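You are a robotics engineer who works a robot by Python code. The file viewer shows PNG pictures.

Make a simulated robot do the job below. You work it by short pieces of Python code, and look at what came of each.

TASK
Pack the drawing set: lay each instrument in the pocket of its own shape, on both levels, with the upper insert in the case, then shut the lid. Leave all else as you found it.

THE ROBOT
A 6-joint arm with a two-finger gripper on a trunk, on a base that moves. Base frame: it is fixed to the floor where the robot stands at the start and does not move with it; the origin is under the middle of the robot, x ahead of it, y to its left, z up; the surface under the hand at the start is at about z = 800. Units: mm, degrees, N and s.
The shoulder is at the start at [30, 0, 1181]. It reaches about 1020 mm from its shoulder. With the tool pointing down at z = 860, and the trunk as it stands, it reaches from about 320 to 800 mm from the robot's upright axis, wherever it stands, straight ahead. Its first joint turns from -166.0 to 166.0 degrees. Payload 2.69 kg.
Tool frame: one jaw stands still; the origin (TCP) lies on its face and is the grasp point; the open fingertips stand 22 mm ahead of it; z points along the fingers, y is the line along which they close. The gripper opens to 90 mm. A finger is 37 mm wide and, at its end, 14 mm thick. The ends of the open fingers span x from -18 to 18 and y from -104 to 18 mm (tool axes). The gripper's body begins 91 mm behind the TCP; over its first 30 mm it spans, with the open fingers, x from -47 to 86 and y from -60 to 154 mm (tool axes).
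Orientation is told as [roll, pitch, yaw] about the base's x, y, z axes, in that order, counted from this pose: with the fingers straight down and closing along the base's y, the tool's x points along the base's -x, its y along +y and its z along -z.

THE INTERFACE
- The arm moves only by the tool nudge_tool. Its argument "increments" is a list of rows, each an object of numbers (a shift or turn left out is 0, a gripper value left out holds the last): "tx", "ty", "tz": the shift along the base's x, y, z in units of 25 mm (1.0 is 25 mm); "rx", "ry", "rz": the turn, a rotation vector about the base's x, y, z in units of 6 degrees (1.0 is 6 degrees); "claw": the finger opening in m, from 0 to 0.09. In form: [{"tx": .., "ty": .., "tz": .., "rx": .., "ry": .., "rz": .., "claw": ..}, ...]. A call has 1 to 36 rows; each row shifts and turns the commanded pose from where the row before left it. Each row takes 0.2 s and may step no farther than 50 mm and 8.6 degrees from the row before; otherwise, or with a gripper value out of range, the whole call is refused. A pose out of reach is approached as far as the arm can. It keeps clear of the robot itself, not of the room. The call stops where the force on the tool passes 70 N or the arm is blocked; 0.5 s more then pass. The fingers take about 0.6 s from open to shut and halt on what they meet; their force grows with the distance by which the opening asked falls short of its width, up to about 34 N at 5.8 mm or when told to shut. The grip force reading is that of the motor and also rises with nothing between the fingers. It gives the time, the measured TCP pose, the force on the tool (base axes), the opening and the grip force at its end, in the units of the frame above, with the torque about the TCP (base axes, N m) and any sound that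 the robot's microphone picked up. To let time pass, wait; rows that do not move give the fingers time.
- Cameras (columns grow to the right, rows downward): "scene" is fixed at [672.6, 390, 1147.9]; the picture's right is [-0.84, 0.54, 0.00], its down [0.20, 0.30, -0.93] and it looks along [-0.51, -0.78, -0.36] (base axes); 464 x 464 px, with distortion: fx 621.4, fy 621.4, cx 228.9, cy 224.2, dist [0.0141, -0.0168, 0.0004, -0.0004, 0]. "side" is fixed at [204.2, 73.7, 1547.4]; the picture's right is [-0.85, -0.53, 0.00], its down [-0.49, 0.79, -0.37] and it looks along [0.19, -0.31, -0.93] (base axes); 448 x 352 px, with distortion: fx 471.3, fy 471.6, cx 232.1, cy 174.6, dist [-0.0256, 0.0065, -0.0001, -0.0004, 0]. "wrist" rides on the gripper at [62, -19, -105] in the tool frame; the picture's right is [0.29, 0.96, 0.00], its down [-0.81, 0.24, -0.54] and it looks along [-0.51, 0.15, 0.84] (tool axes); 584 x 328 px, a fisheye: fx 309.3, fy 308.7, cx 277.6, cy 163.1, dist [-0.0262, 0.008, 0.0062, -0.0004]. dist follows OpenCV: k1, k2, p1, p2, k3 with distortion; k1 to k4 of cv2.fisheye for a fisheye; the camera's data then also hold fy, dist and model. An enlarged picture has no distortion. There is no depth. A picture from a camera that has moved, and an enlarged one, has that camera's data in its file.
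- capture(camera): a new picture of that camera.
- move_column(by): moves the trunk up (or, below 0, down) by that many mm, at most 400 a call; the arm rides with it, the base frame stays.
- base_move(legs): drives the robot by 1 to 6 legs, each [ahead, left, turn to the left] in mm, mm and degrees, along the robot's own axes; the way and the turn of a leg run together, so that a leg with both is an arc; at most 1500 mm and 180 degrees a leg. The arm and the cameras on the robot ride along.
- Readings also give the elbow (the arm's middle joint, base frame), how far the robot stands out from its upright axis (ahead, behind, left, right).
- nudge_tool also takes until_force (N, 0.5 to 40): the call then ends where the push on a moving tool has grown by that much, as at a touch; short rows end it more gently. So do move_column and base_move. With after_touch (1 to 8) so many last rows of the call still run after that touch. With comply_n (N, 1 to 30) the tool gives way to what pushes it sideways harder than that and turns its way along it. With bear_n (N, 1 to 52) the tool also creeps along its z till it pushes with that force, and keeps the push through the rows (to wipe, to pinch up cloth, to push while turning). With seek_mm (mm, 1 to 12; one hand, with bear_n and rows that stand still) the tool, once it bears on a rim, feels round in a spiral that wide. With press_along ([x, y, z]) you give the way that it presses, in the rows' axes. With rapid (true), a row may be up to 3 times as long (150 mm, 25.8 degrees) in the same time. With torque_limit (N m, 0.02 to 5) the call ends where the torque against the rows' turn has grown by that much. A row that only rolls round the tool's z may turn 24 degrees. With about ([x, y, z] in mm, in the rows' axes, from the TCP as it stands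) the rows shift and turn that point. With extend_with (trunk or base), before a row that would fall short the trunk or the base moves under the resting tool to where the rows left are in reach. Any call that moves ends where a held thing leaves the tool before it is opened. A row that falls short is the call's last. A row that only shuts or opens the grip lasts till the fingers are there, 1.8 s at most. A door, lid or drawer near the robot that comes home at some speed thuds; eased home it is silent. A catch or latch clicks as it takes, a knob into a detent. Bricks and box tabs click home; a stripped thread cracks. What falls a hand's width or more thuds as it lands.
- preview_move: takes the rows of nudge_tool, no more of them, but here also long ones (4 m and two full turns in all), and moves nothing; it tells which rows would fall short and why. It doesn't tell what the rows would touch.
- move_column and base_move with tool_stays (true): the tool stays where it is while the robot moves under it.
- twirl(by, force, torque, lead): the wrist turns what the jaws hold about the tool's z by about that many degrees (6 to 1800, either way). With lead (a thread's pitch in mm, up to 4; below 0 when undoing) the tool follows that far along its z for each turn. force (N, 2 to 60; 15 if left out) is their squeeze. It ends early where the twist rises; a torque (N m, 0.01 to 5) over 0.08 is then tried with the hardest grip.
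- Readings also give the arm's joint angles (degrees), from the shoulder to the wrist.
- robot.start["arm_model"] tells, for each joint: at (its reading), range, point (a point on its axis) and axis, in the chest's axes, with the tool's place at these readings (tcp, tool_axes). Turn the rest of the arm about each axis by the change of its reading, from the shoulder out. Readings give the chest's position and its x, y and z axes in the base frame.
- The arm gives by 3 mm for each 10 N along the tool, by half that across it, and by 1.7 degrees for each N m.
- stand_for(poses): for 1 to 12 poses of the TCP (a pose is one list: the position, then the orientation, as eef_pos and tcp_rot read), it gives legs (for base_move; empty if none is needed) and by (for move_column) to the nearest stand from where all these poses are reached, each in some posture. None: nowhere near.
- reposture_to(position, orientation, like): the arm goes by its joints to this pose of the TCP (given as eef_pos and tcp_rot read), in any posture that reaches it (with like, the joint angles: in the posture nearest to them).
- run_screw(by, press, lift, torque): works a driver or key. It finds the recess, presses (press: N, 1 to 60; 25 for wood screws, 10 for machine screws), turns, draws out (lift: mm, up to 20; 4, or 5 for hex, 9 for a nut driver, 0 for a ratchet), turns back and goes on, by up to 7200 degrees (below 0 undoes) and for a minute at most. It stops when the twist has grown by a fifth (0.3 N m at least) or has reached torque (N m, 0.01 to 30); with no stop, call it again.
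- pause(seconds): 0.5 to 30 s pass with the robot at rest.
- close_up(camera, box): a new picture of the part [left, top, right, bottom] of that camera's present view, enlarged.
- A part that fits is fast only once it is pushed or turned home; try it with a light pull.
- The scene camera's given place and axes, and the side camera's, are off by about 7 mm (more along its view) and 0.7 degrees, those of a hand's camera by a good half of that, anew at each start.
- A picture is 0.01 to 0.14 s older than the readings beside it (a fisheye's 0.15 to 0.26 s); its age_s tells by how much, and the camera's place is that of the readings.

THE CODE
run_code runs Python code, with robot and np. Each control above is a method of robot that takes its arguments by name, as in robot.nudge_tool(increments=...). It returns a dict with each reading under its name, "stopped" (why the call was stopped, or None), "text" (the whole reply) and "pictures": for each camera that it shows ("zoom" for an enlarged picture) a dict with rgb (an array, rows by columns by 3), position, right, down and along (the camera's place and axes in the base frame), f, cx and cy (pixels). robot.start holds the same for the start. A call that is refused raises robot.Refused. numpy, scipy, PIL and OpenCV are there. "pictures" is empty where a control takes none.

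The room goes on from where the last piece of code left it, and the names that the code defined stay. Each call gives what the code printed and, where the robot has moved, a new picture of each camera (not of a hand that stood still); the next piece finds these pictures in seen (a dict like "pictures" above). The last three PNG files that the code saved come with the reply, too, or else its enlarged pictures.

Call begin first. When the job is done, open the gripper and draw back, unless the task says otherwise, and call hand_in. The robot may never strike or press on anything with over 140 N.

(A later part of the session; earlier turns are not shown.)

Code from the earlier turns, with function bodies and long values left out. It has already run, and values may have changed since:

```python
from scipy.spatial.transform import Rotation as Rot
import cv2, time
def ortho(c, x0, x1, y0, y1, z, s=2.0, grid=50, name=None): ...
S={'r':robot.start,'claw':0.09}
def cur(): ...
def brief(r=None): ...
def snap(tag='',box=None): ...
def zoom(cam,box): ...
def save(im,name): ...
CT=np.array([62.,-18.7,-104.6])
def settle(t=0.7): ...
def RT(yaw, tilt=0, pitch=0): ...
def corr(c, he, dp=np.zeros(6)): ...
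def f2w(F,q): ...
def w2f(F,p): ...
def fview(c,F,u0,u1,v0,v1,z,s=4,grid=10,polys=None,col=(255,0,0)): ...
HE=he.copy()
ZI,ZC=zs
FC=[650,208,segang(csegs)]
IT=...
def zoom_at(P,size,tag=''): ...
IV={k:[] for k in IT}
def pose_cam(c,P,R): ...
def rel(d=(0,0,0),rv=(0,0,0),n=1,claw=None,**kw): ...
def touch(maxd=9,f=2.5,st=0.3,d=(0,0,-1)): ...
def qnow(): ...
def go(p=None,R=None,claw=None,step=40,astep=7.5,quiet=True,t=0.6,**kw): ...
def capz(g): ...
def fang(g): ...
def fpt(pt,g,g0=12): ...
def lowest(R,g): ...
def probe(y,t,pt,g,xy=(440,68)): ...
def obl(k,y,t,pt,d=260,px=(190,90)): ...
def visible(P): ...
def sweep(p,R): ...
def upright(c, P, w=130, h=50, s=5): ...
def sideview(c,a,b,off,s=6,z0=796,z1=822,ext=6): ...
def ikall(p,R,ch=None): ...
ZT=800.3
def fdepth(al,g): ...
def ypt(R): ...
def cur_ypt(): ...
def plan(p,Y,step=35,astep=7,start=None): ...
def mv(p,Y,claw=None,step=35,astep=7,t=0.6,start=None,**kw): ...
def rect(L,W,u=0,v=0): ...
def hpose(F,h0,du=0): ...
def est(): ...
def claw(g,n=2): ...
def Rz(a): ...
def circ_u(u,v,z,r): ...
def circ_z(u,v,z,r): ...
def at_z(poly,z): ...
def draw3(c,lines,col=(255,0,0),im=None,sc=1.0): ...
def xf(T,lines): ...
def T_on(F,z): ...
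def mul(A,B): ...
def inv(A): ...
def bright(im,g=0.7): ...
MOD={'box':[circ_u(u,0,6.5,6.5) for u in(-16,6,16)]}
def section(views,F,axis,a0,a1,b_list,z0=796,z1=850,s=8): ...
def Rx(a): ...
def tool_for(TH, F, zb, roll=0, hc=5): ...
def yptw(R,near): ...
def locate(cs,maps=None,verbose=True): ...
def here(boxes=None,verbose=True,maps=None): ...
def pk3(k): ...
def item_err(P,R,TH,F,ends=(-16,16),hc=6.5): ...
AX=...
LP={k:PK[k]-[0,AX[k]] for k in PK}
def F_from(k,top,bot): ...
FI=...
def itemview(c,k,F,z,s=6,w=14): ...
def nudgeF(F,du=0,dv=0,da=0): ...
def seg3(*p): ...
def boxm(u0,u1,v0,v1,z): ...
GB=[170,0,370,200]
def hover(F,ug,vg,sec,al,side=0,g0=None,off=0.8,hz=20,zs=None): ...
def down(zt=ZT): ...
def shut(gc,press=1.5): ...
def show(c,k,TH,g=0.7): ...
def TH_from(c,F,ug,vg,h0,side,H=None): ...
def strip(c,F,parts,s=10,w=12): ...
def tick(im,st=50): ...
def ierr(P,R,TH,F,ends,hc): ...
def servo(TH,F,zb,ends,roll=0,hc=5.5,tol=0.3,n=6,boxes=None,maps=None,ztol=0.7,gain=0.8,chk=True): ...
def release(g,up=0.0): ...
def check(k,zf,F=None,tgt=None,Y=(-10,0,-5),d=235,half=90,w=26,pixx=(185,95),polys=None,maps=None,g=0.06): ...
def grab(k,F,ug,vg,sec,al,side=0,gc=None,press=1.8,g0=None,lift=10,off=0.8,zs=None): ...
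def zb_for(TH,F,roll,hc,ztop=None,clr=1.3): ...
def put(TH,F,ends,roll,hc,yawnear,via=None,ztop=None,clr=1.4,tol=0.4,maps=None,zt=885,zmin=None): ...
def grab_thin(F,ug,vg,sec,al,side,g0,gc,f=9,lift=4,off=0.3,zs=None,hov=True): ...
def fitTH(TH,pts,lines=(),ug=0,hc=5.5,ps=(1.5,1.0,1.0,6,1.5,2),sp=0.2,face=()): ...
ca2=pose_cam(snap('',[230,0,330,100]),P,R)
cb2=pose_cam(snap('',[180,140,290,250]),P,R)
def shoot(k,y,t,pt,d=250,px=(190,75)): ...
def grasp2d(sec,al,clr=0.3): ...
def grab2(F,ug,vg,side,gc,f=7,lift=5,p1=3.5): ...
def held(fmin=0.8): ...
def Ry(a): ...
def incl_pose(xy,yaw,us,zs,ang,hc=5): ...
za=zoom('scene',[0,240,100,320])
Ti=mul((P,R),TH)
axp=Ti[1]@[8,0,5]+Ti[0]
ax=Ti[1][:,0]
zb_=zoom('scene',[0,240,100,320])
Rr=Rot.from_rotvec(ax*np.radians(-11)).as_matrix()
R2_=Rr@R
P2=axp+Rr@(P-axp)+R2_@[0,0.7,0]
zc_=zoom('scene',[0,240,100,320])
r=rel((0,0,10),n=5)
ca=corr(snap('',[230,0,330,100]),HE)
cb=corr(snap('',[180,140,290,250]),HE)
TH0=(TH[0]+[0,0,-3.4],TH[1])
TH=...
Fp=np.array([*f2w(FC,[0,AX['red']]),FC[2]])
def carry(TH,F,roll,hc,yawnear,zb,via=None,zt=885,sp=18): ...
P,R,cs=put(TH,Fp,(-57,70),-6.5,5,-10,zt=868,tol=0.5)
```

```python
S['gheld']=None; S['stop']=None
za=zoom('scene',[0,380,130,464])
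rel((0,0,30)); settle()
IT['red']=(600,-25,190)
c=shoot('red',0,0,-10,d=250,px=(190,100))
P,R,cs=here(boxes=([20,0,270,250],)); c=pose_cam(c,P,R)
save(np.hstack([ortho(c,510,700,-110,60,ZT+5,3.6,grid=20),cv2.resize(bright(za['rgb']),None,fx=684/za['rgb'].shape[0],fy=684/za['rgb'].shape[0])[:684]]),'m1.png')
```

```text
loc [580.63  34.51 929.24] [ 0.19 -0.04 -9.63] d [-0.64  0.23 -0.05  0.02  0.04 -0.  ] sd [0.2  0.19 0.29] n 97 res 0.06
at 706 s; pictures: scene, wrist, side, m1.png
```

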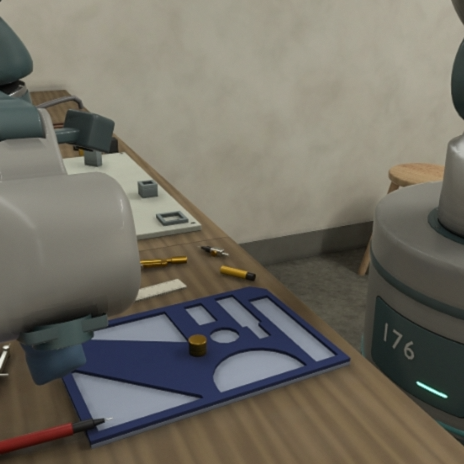

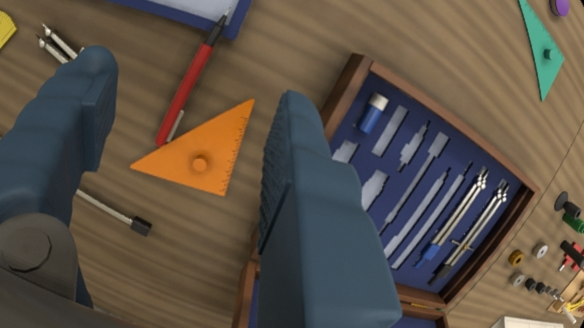

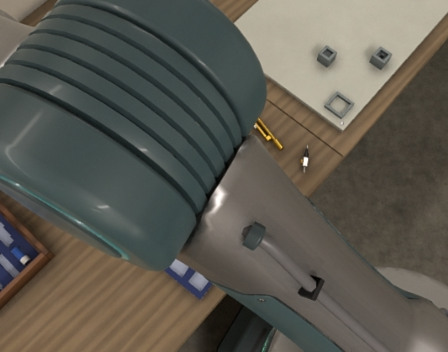

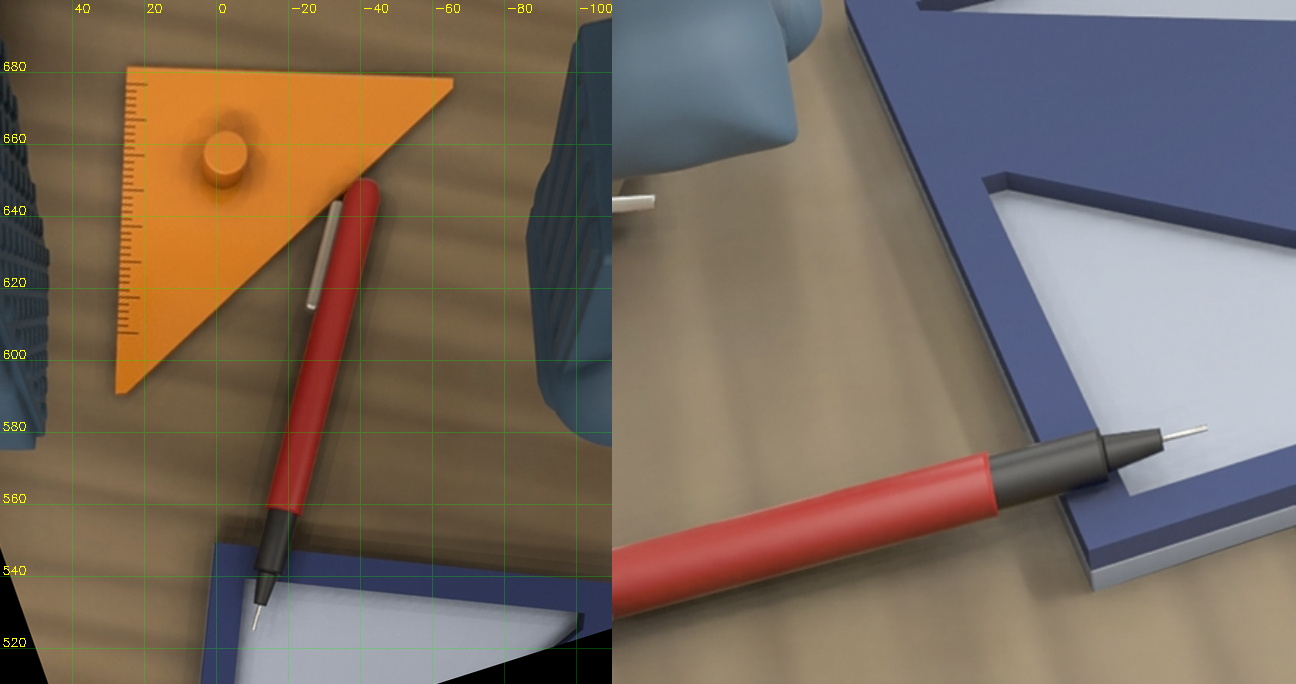

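```python
save(np.hstack([strip(IV['bar'][0],FI['bar'],[(-85,-55,12),(-85,-55,6),(0,30,12),(15,45,6)]),strip(IV['nib'][0],FI['nib'],[(-55,-25,6),(-65,-35,11),(-88,-58,6)])]),'m1.png')
MOD['bar']=[boxm(-80,-60.3,-7,7,12),boxm(10,20,-4,4,12),seg3([-60,3,9],[10,3,9]),seg3([-60,-3,9],[10,-3,9]),seg3([20,0,6],[37.9,0,6])]
for al in [18,20,22,24]: print(al,{k:round(float(v),1) for k,v in grasp2d(('b',14,0,12),al).items()})
S['gheld']=None
mv([680,-30,900],[-60,10])
TH,c1=grab('bar',FI['bar'],-66,0,('b',14,0,12),19,zs=880,press=1.2)
S['gheld']=S['r']['finger_gap']
ca=corr(snap('',[215,60,315,160]),HE); cb=corr(snap('',[170,160,290,280]),HE)
save(np.hstack([show(ca,'bar',TH),show(cb,'bar',TH)]),'m2.png')
```

```text
18 {'g': 13.8, 'H': 21.2, 'h0': -4.0, 'beta': 0.0, 'cz': 9.1, 'cf': 0.3, 'cm': 1.7}
20 {'g': 14.0, 'H': 21.0, 'h0': -3.7, 'beta': 0.0, 'cz': 8.1, 'cf': 0.3, 'cm': 0.7}
22 {'g': 14.0, 'H': 21.2, 'h0': -3.3, 'beta': 0.0, 'cz': 7.8, 'cf': 0.8, 'cm': 0.3}
24 {'g': 13.7, 'H': 22.1, 'h0': -2.5, 'beta': 0.0, 'cz': 8.2, 'cf': 2.0, 'cm': 0.3}
{'g': 13.9, 'H': 21.1, 'h0': -3.9, 'beta': 0.0, 'cz': 8.6, 'cf': 0.3, 'cm': 1.2} g0 17.4
touch True H 22.0 expected 21.8 xy err [ 2.4 -1.5] F [-0.4, -1.0, 1.5]
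t 720.9 pos [747.6, -57.0, 822.0] rot [19.0, -0.3, -105.7] F [-0.7, 0.2, 1.5] T [0.0, 0.0, 0.01] gap 12.6 gf 9.3 stop None
H at grip 21.0
None
t 723.5 pos [748.2, -57.4, 831.3] rot [19.0, -0.3, -105.7] F [-1.7, 0.0, 0.3] T [0.01, -0.02, -0.03] gap 12.6 gf 9.0 stop None
at 723 s; pictures: scene, wrist, side, m1.png, m2.png
```

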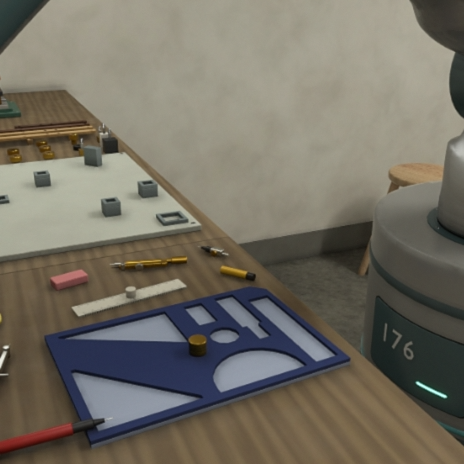

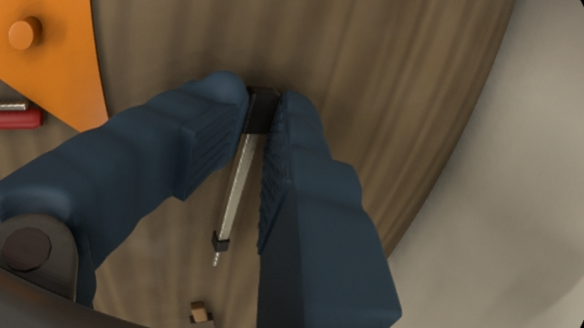

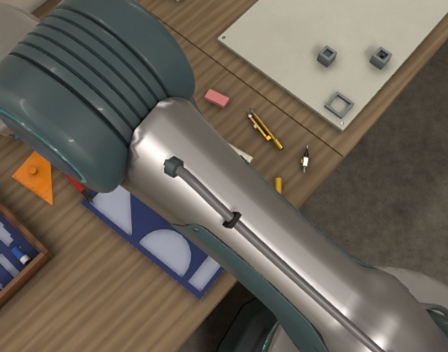

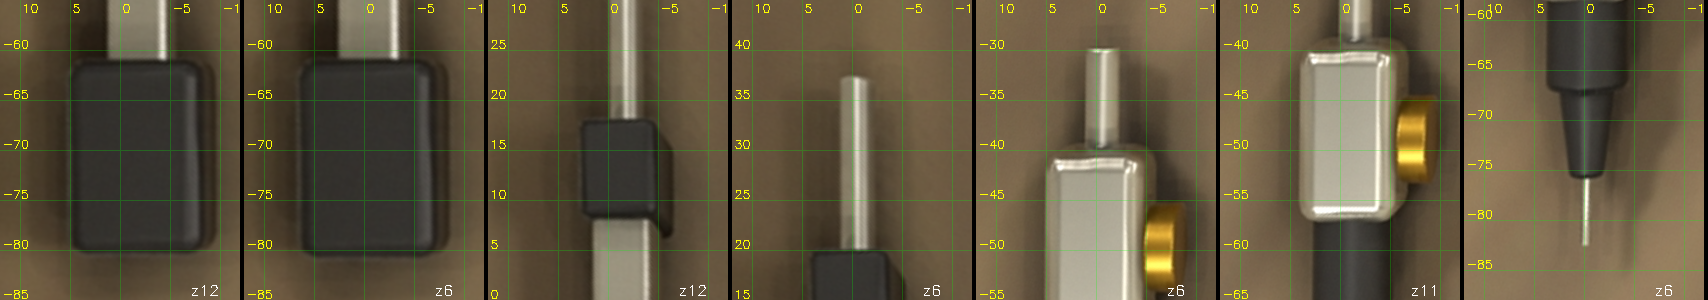

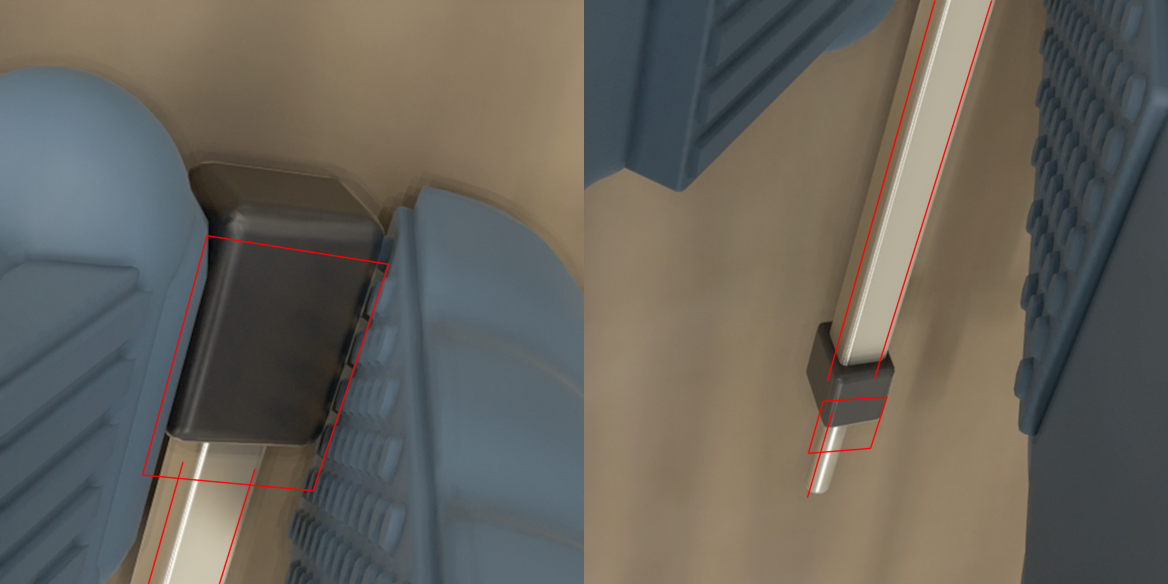

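```python
LL=((-60,-2.9,8.5),(10,-2.9,8.5)); LR=((-60,2.9,8.5),(10,2.9,8.5))
MOD['bar']=[boxm(-80,-60.7,-7,7,10.6),boxm(9.9,19.9,-4,4,10.8),seg3(*LL),seg3(*LR),seg3([20,0,5.5],[37.8,0,5.5])]
TH0=TH
TH=fitTH(TH0,[(ca,(305,222),(-79.4,0,10.5)),(ca,(247,442),(-61.2,0,10.6)),(ca,(267,169),(-79.6,0,0.5)),(cb,(269,423),(19.7,0,10.8)),(cb,(236,492),(37.8,0,7))],
 [(ca,(204,445),*LL),(ca,(262,450),*LR),(cb,(260,360),*LL),(cb,(353,0),*LL),(cb,(301,352),*LR),(cb,(408,0),*LR)],ug=-70,hc=5.5,ps=(2,1,1.2,6,2,2),face=[((-78,6.6,10.6),0),((-62,6.6,10.6),0)])
save(np.hstack([show(ca,'bar',TH),show(cb,'bar',TH)]),'m1.png')
Fp=np.array([*f2w(FC,[0,AX['bar']]),FC[2]])
T=tool_for(TH,Fp,ZC+6,0,5.5); print(T[0],ypt(T[1]),w2f(FC,T[0]))
```

```text
fit [-1.13  1.28 -1.85 -3.32 -0.41  0.11] sd [0.36 0.32 0.75 1.24 0.31 0.15] res [ 0.23  0.23 -0.16 -0.16 -0.19 -0.2  -0.13  0.44  0.03 -0.34 -0.65  0.14
 -0.3   0.56  0.23  0.25 -0.03 -0.01]
[583.07953883 200.32089727 840.63391979] [-9.72064657e+00  2.22847735e+01  4.76106693e-04] [-64.70306569 -18.73045734]
at 723 s; pictures: m1.png
```

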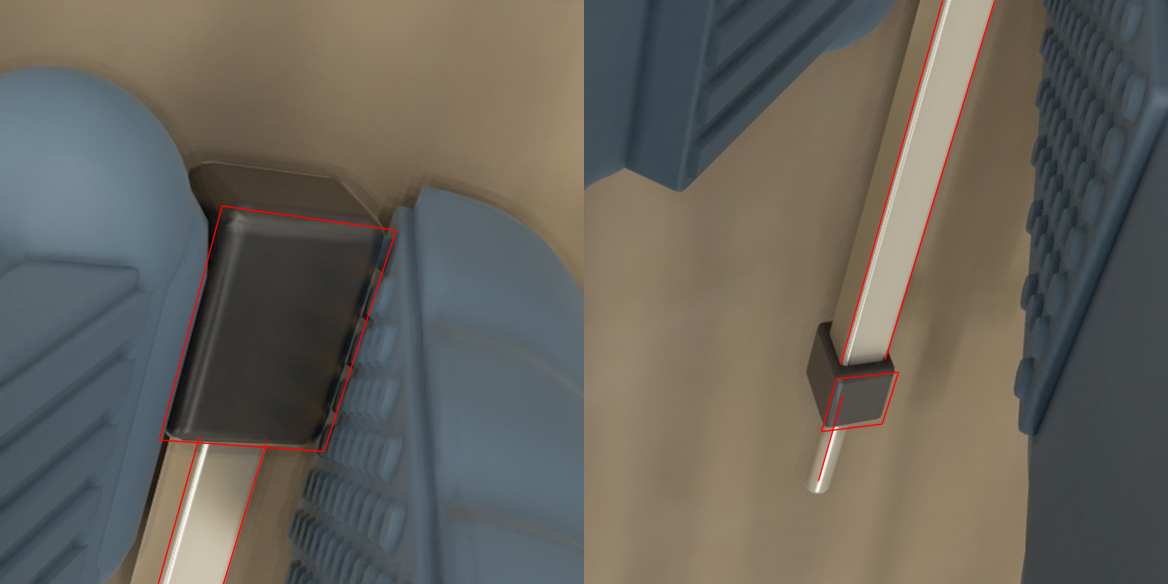

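```python
TH=fitTH(TH0,[(ca,(305,222),(-79.4,0,10.3)),(ca,(247,442),(-61.2,0,10.3)),(ca,(267,169),(-79.6,0,0.5)),(cb,(269,423),(19.7,0,10.5)),(cb,(236,492),(37.8,0,7))],
 [(ca,(204,445),*LL),(ca,(262,450),*LR),(cb,(260,360),*LL),(cb,(353,0),*LL),(cb,(301,352),*LR),(cb,(408,0),*LR)],ug=-70,hc=5.5,ps=(2,1,0.55,6,2,2),face=[((-78,6.6,10.3),0),((-62,6.6,10.3),0)])
S['stop']=None
P,R,cs=put(TH,Fp,(-80,37),-1,5.5,-10,via=(600,60),zt=872,clr=1.6)
brief()
ca2=pose_cam(snap('',[215,40,335,160]),P,R); cb2=pose_cam(snap('',[170,160,290,280]),P,R)
save(np.hstack([draw3(c,[pk3('bar')],(0,255,0),show(c,'bar',TH)) for c in (ca2,cb2)]),'m2.png')
```

```text
fit [-1.62  0.81 -0.6  -3.72  0.05  0.29] sd [0.25 0.21 0.48 1.27 0.21 0.12] res [ 0.24  0.23 -0.22 -0.12 -0.2  -0.24 -0.2   0.35  0.02 -0.29 -0.59  0.23
 -0.27  0.61  0.26  0.33 -0.14 -0.12]
zb 0.33
t 737.2 pos [583.1, 199.8, 837.1] rot [21.8, -0.8, -9.5] F [-0.5, 0.1, 0.3] T [0.04, -0.03, -0.01] gap 11.7 gf 6.7 stop None
  err [[-1.76, 0.55, 0.11], [-1.76, 0.53, 0.84]] rv [0.03 0.36 0.01] (334, 0.21)
  err [[0.56, -0.2, -0.4], [0.56, -0.28, 0.32]] rv [0.08 0.35 0.04] (326, 0.16)
  err [[0.57, -0.21, -0.41], [0.57, -0.28, 0.31]] rv [0.07 0.35 0.03] (326, 0.18)
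  err [[-0.41, -0.89, -0.84], [-0.41, -1.01, -0.06]] rv [0.09 0.37 0.06] (332, 0.14)
  err [[-0.47, 0.26, -0.25], [-0.47, 0.17, 0.5]] rv [0.09 0.36 0.04] (324, 0.15)
None
  err [[0.22, 1.06, -0.13], [0.21, 1.01, 0.61]] rv [0.06 0.36 0.02] (307, 0.16)
  err [[0.19, -0.0, -0.59], [0.19, -0.1, 0.17]] rv [0.08 0.36 0.05] (291, 0.14)
t 745.5 pos [583.5, 199.5, 833.6] rot [21.8, -0.8, -9.5] F [0.6, 0.4, -0.2] T [0.0, -0.02, -0.03] gap 11.7 gf 6.4 stop None
at 746 s; pictures: scene, wrist, side, m2.png
```

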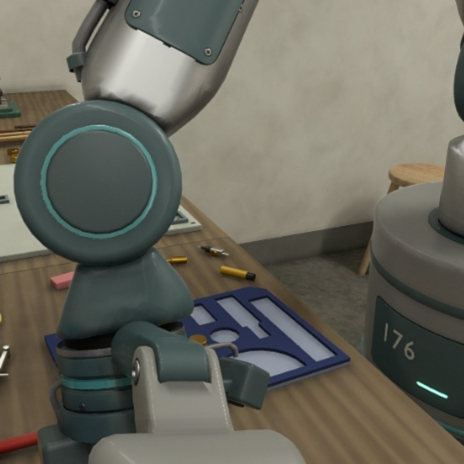

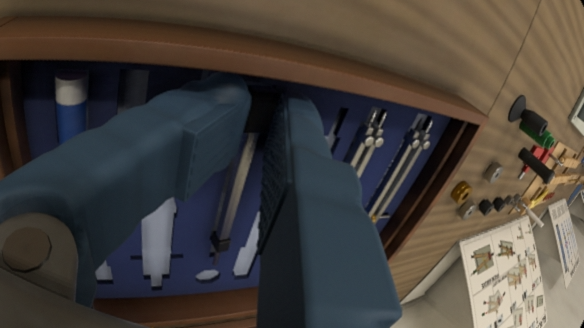

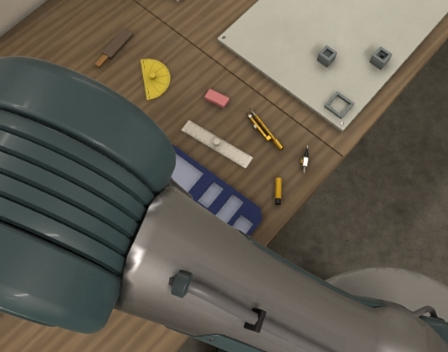

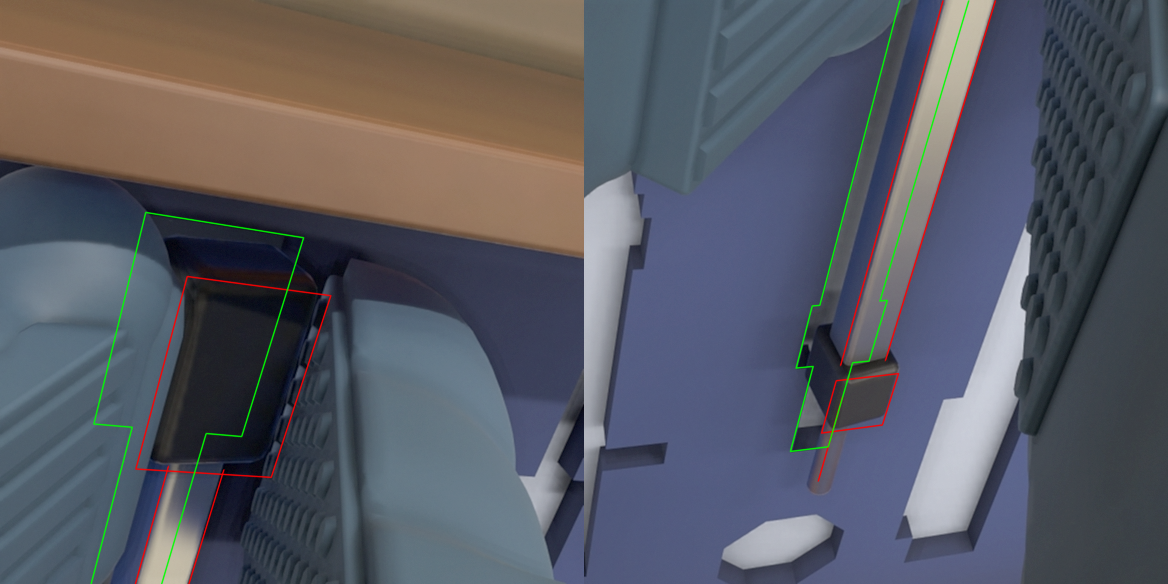

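```python
S['gheld']=None
release(15.5)
rel((0,0,6),n=3); rel((0,0,40),n=2); settle()
c,im=check('bar',ZC,d=215,Y=(-10,0,-12))
im2=draw3(c,xf(T_on(Fp,ZC-4),MOD['bar']),sc=im.shape[0]/584)
save(np.hstack([im,im2[:im.shape[0]]]),'m2.png')
```

```text
t 746.3 pos [585.7, 198.7, 834.9] rot [21.5, -0.7, -9.6] F [-0.5, -0.4, 2.7] T [-0.05, 0.07, 0.01] gap 14.8 gf 0.1 stop None
at 752 s; pictures: scene, wrist, side, m2.png
```

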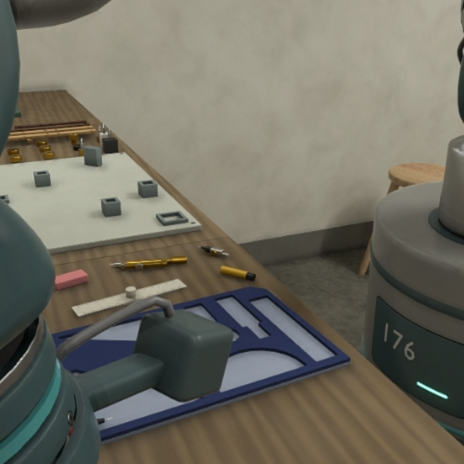

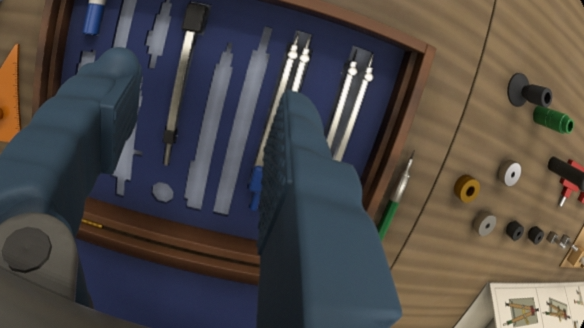

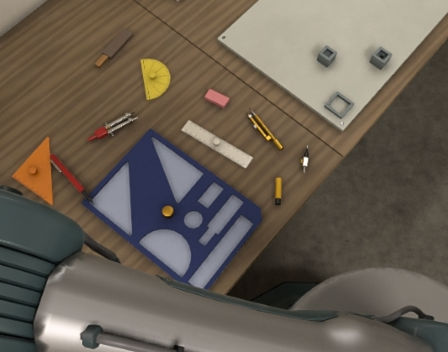

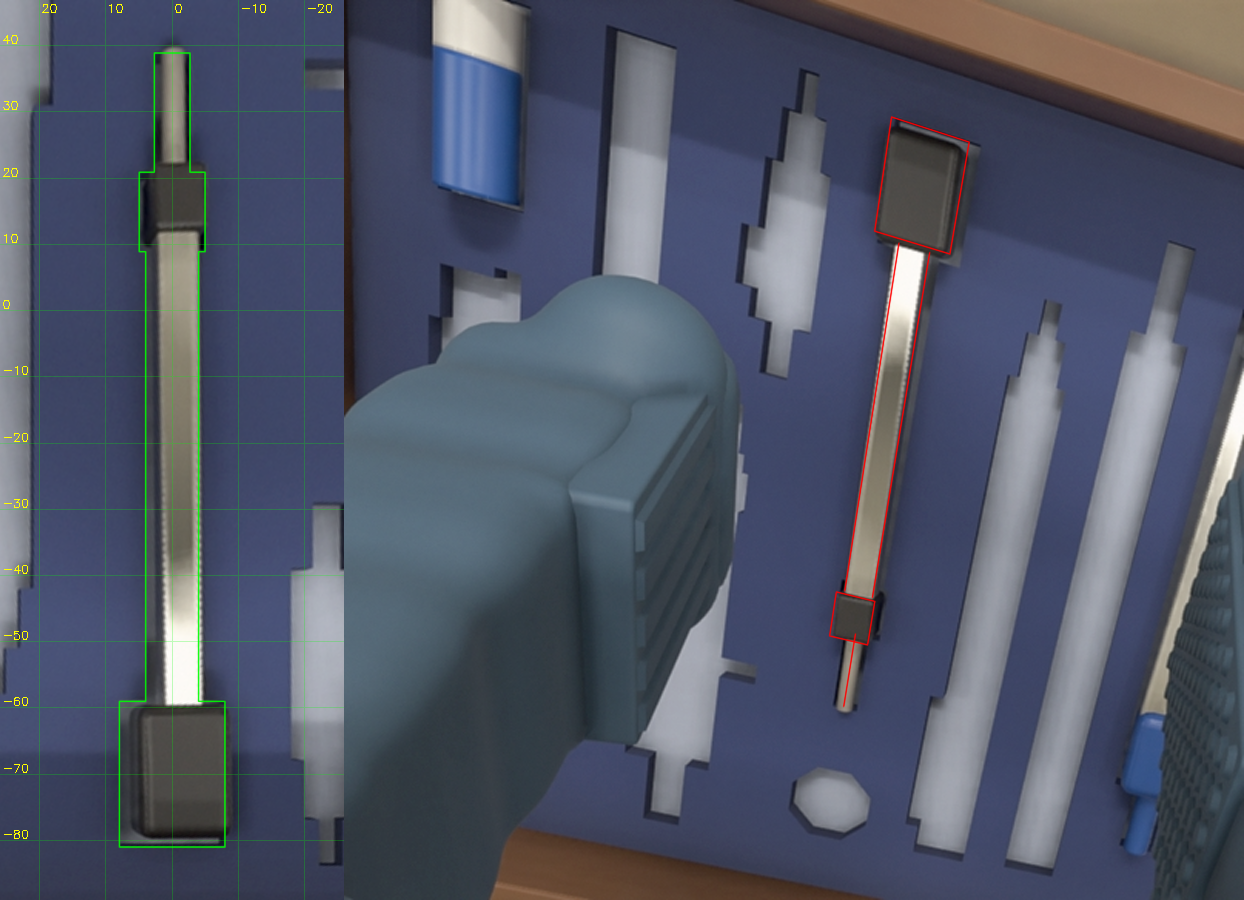

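```python
def circ_v(u,v,z,r): t=np.linspace(0,2*np.pi,41); return np.stack([u+r*np.cos(t),np.full(41,v),z+r*np.sin(t)],1)
FI['nib']=nudgeF(FI['nib'],0.3,-0.2)
MOD['nib']=[boxm(-57.8,-40,-5,5,10.6),circ_v(-50,-8,5.5,4.5),seg3([-40,0,5.5],[-30.1,0,5.5]),seg3([-76,0,5.5],[-83,0,5.5]),circ_u(-67,0,5.5,4),circ_u(-76,0,5.5,1.8),circ_u(-30.1,0,5.5,1.6)]
mv([450,-100,930],[60,15]); mv([330,-250,900],[112,22],claw=0.0155)
hover(FI['nib'],-43,-1.5,('b',13,0,10.3),22,zs=880,g0=15.5,off=0.3)
c0=corr(snap('',[200,30,330,160]),HE); c0['rgb']=bright(c0['rgb'])
im0=draw3(c0,xf(T_on(FI['nib'],ZT),MOD['nib']))
down(); shut(9.3,1.2)
c1=corr(snap('',GB),HE); print('H at grip',round(c1['P'][2]-ZT,1))
r=rel((0,0,10),n=5); print(r['stopped']); settle(); brief(); S['gheld']=S['r']['finger_gap']
TH=TH_from(c1,FI['nib'],-43,-1.5,S['pick']['G']['h0'],0)
ca=corr(snap('',[215,40,330,155]),HE)
save(np.hstack([im0,show(ca,'nib',TH)]),'m2.png')
```

```text
{'g': 12.2, 'H': 20.7, 'h0': -2.3, 'beta': 0.0, 'cz': 8.4, 'cf': 0.3, 'cm': 0.8} g0 15.5
touch True H 23.0 expected 21.9 xy err [1.9 0.3] F [-0.6, -0.4, 1.0]
t 769.7 pos [266.1, -256.3, 822.9] rot [22.2, 0.5, 112.4] F [0.8, 0.1, 3.3] T [-0.01, -0.01, 0.03] gap 11.1 gf 7.4 stop None
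H at grip 22.0
None
t 772.5 pos [265.1, -254.6, 831.0] rot [22.2, 0.3, 112.3] F [0.1, 0.5, -0.7] T [0.0, -0.01, 0.02] gap 11.1 gf 7.1 stop None
at 773 s; pictures: scene, wrist, side, m2.png
```

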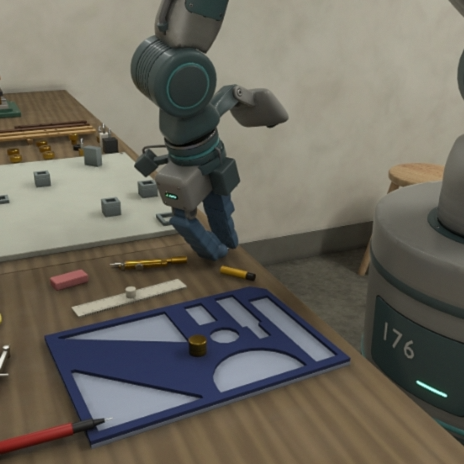

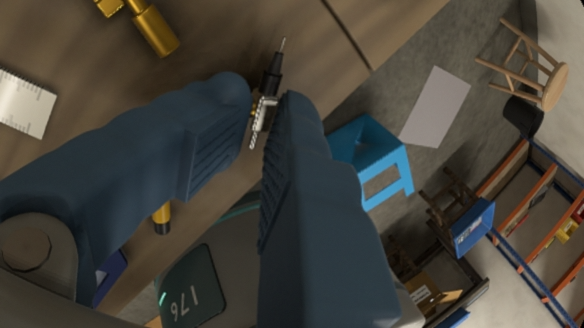

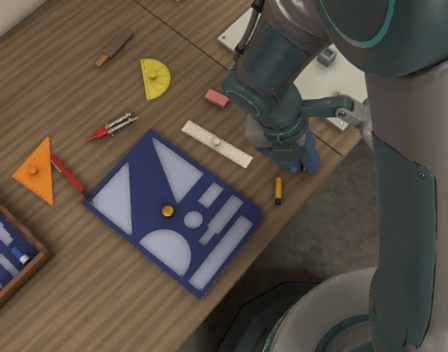

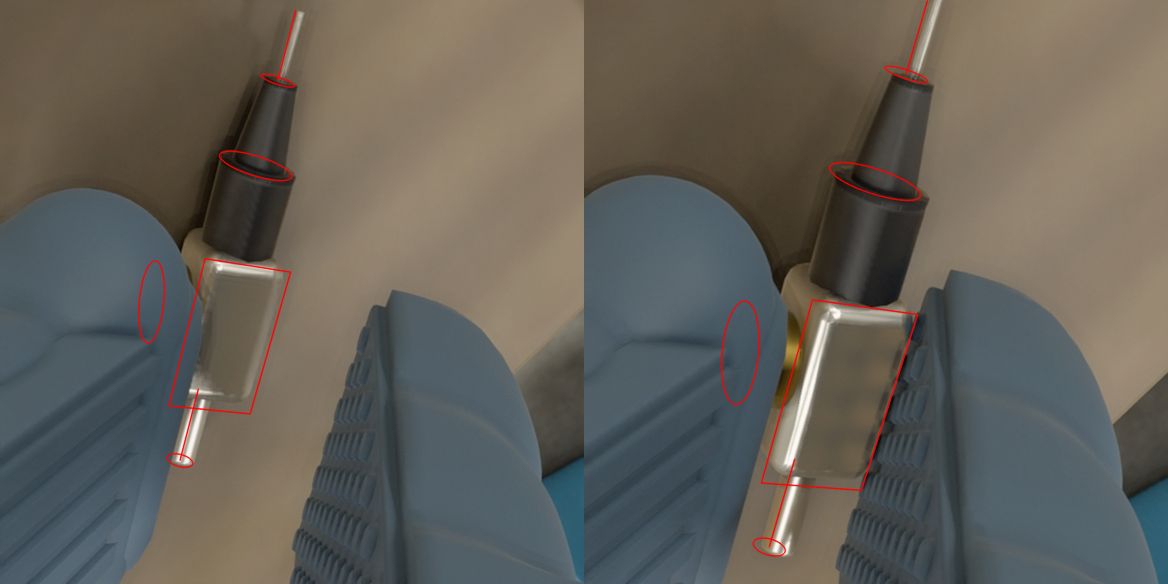

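```python
TH0=TH
TH=fitTH(TH0,[(ca,(329,81),(-76,0,5.5)),(ca,(297.5,185),(-67,0,5.5)),(ca,(193,549),(-30.1,0,5.5))],[(ca,(209,450),(-56,-4.2,10.5),(-41,-4.2,10.5)),(ca,(247,320),(-56,-4.2,10.5),(-41,-4.2,10.5))],ug=-50,hc=5.5,ps=(1.5,1,0.55,6,2,2),face=[((-56,4.6,10.3),0),((-42,4.6,10.3),0)])
Fp=np.array([*f2w(FC,[0,AX['nib']]),FC[2]])
T=tool_for(TH,Fp,ZC+6,0,5.5); print(T[0],ypt(T[1]),w2f(FC,T[0]))
S['stop']=None
mv([290,-245,845],[112,22],step=10); held(); print(S['r']['finger_gap'])
mv([480,-210,845],[60,22],step=18,astep=5); held(); print(S['r']['finger_gap'])
P,R,cs=put(TH,Fp,(-83,-30),-1,5.5,-10,via=(540,0),zt=864,clr=1.6)
brief()
ca2=pose_cam(snap('',[215,40,330,155]),P,R)
save(np.hstack([show(ca,'nib',TH),draw3(ca2,[pk3('nib')],(0,255,0),show(ca2,'nib',TH))]),'m2.png')
```

```text
fit [ 0.28  0.8   0.07 -4.66  0.36  0.33] sd [0.21 0.26 0.49 1.55 0.88 0.54] res [-0.01 -0.1   0.04  0.1  -0.05  0.    0.01 -0.07  0.01  0.07]
[599.73678262 170.23082471 839.6214639 ] [-9.90500293 26.88697014 -0.10448096] [-43.26156627 -45.621689  ]
11.1
11.1
zb 0.81
t 790.8 pos [603.2, 170.0, 839.1] rot [26.0, 0.1, -9.6] F [0.2, -0.9, -0.2] T [0.0, 0.01, -0.03] gap 11.1 gf 6.8 stop None
  err [[0.09, 0.47, 0.36], [0.09, 0.4, 0.33]] rv [-0.07 -0.02  0.08] (348, 0.12)
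None
  err [[0.8, -0.31, 0.6], [0.8, -0.38, 0.58]] rv [-0.08 -0.01  0.07] (360, 0.14)
  err [[-0.22, 0.57, -0.31], [-0.22, 0.5, -0.33]] rv [-0.08 -0.    0.08] (352, 0.12)
  err [[0.75, -0.19, 0.03], [0.75, -0.26, 0.0]] rv [-0.08 -0.02  0.07] (356, 0.14)
  err [[-0.19, -0.21, 0.28], [-0.19, -0.28, 0.26]] rv [-0.08 -0.01  0.07] (358, 0.13)
t 797.5 pos [601.2, 170.5, 834.9] rot [26.0, 0.1, -9.6] F [-0.2, 0.0, -0.1] T [-0.03, 0.01, 0.04] gap 11.1 gf 7.4 stop None
at 797 s; pictures: scene, wrist, side, m2.png
```

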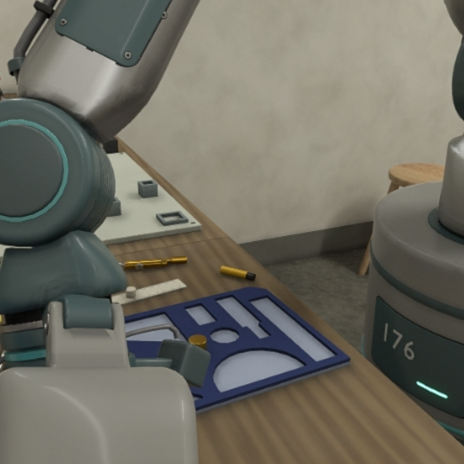

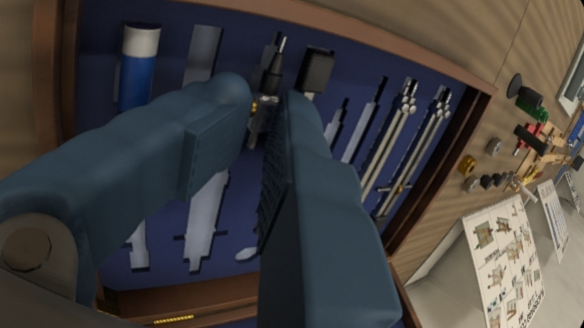

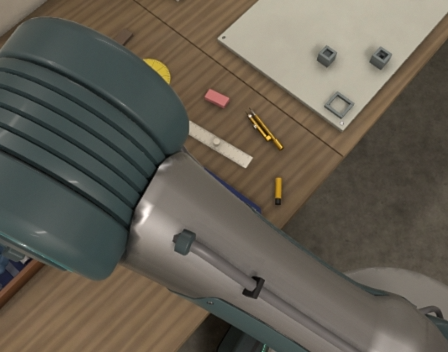

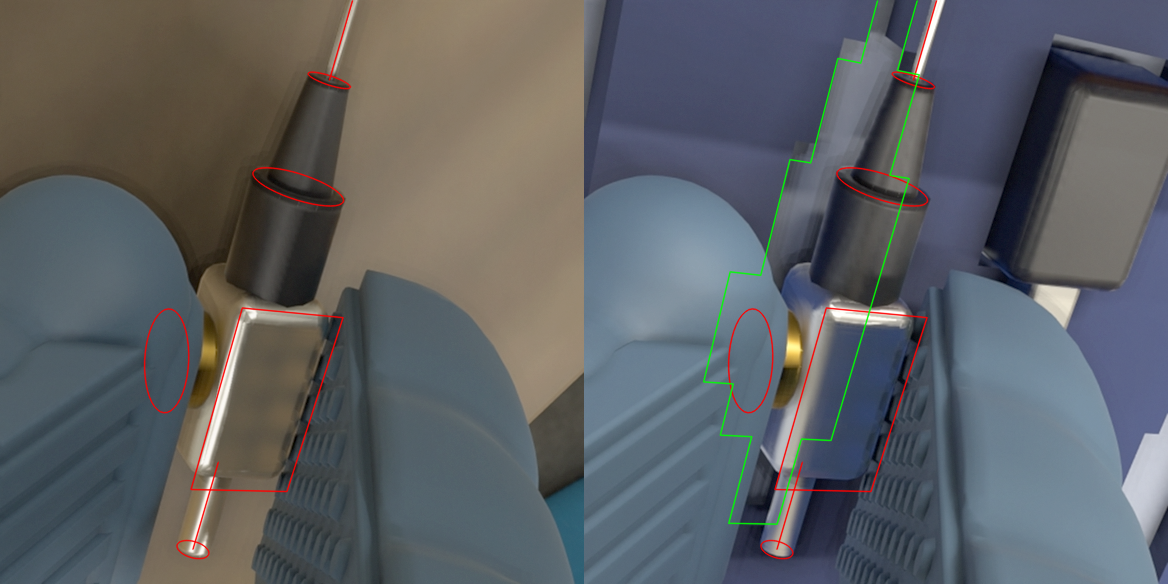

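```python
P,R,cs=servo(TH,nudgeF(Fp,0,0.3),ZC+0.8,(-83,-30),-1,5.5,tol=0.3,n=4)
S['gheld']=None
release(14.5)
rel((0,0,6),n=3); rel((0,0,40),n=2); settle()
c,im=check('nib',ZC,d=200,Y=(-10,0,-15))
im2=draw3(c,xf(T_on(Fp,ZC-4),MOD['nib']),sc=im.shape[0]/584)
save(np.hstack([im,im2[:im.shape[0]]]),'m2.png')
```

```text
err [[-0.19, -0.51, 0.29], [-0.19, -0.58, 0.27]] rv [-0.08 -0.    0.08] (359, 0.12)
  err [[-0.17, -0.51, 0.29], [-0.17, -0.58, 0.28]] rv [-0.08 -0.    0.08] (355, 0.11)
  err [[-0.22, 0.42, -0.07], [-0.22, 0.34, -0.09]] rv [-0.08 -0.01  0.08] (347, 0.11)
  err [[-0.22, 0.42, -0.06], [-0.22, 0.35, -0.08]] rv [-0.08 -0.01  0.08] (343, 0.11)
  err [[-0.21, 0.42, -0.06], [-0.21, 0.35, -0.07]] rv [-0.08 -0.    0.08] (345, 0.11)
t 802.7 pos [600.8, 169.8, 835.7] rot [26.0, 0.1, -9.5] F [0.3, 1.5, 3.9] T [-0.02, -0.02, 0.0] gap 13.7 gf 0.0 stop None
at 808 s; pictures: scene, wrist, side, m2.png
```

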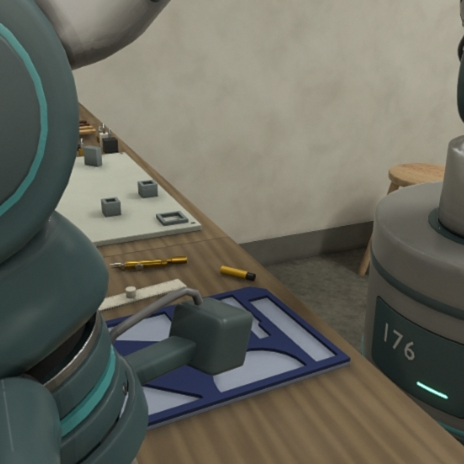

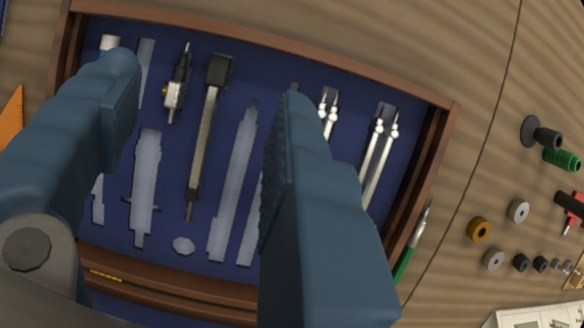

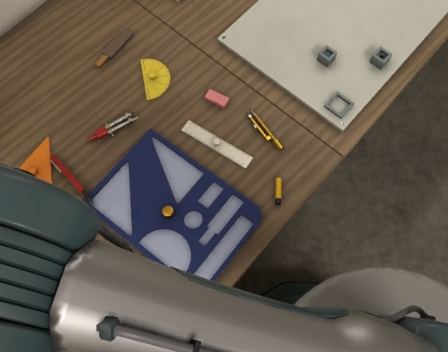

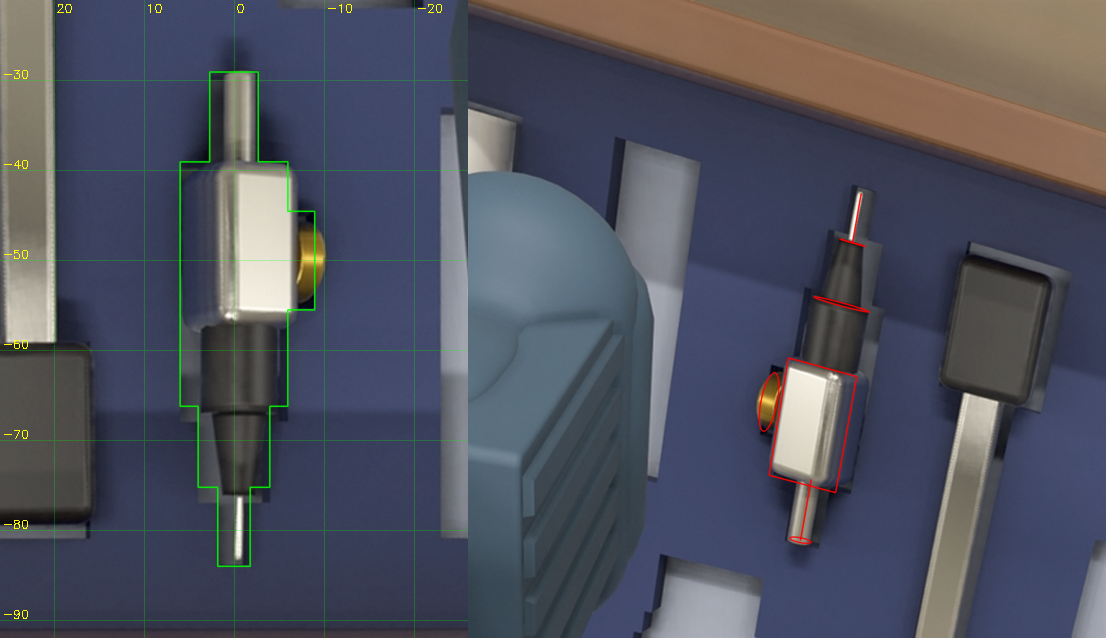

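```python
def cam_at(cpos,Y):
    R=RT(*Y); return np.asarray(cpos,float)-R@(CT+HE[:3])
p=cam_at([*f2w(FC,[-100,AX['nib']]),965],(-10,0,0)); print(p)
mv(p,(-10,0,0))
P,R,cs=here(verbose=False); c=pose_cam(zoom_at([*f2w(FC,[-55,-44]),ZC+2],60),P,R); c['rgb']=bright(c['rgb'],.8)
print(w2f(FC,c['position']))
im=fview(c,Fp,-88,-24,-20,20,ZC+6.6,9,5,[LP['nib']],(0,255,0))
im0=fview(IV['nib'][0],FI['nib'],-88,-24,-20,20,ZT+10.6,9,5,[LP['nib']],(0,255,0))
save(np.hstack([im,im0,draw3(c,xf(T_on(Fp,ZC-4),MOD['nib']))[:576]]),'m2.png')
```

```text
[603.14714595 185.98134371 857.04906616]
[-102.18852599  -44.20143792]
at 810 s; pictures: scene, wrist, side, m2.png
```

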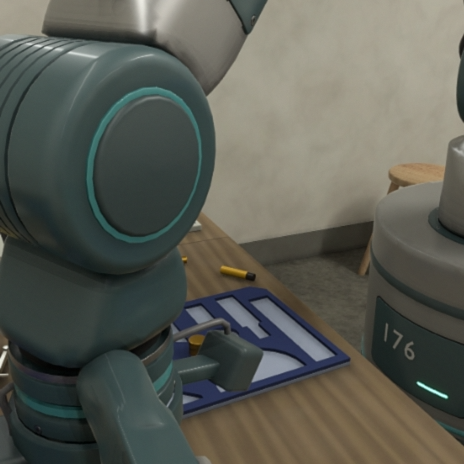

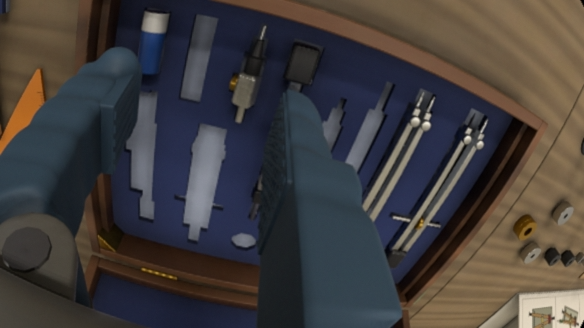

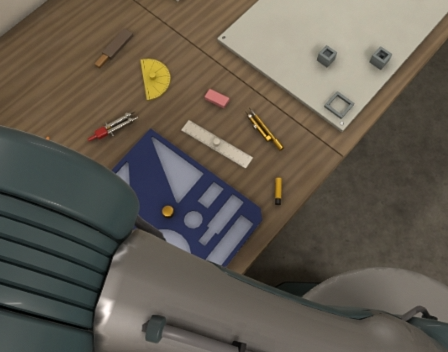

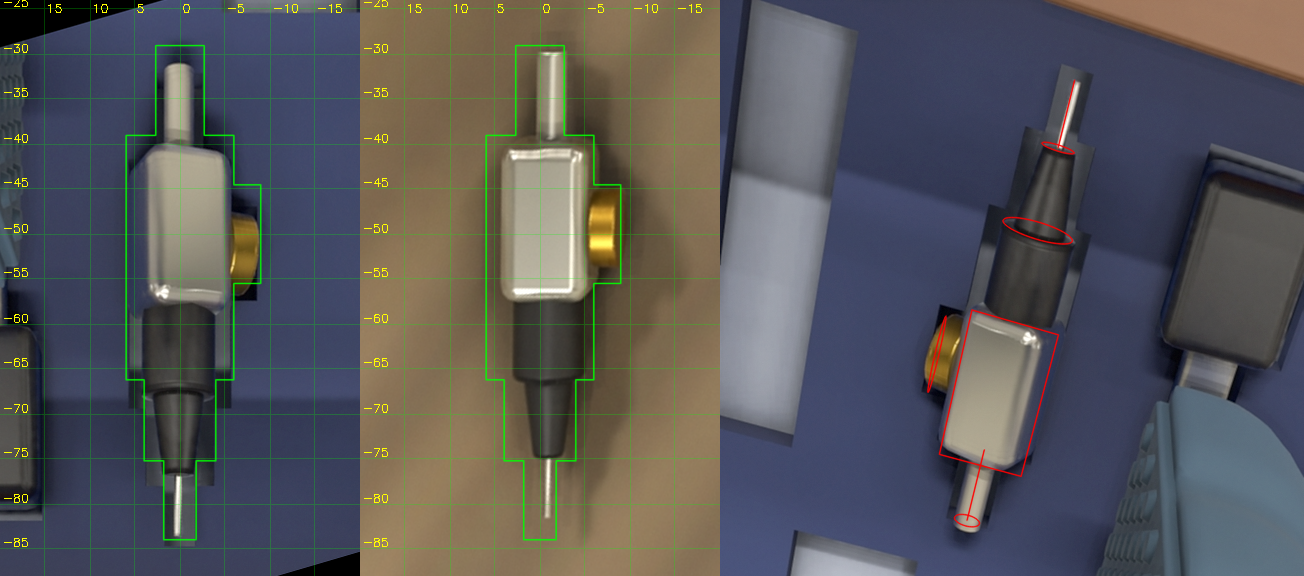

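```python
def press_at(uv,ztop,yaw=None,f=3.5,F=None,wig=0):
    F=FC if F is None else F; yaw=F[2] if yaw is None else yaw
    R=RT(yaw); p=np.array([*f2w(F,uv),ztop])-R@[0,4,22]
    mv(p+[0,0,22],[yaw,0,0],claw=0.003 if S['r']['finger_gap']>8 else None); P,R_,cs=here(verbose=False); mv(p+[0,0,3],[yaw,0,0],start=(P,R_),step=6,until_force=3)
    r=touch(7,f=f); settle(); P,R_,cs=here(verbose=False); print('pressed',bool(r['stopped']),'tip z',round(P[2]-22,2),'F',S['r']['ft_force'])
    rel((0,0,8),n=3); settle(0.5)
press_at([-49,-43.5],ZC+7.5)
rel((0,0,20)); settle(); claw(60)
mv(p,(-10,0,0))
P,R,cs=here(verbose=False); c=pose_cam(zoom_at([*f2w(FC,[-55,-44]),ZC+2],60),P,R); c['rgb']=bright(c['rgb'],.8)
im=fview(c,Fp,-88,-24,-20,20,ZC+6.6,9,5,[LP['nib']],(0,255,0))
save(np.hstack([im,draw3(c,xf(T_on(Fp,ZC-4),MOD['nib']))[:576]]),'m2.png')
```

```text
pressed True tip z 820.92 F [0.2, -0.2, 0.3]
at 821 s; pictures: scene, wrist, side, m2.png
```

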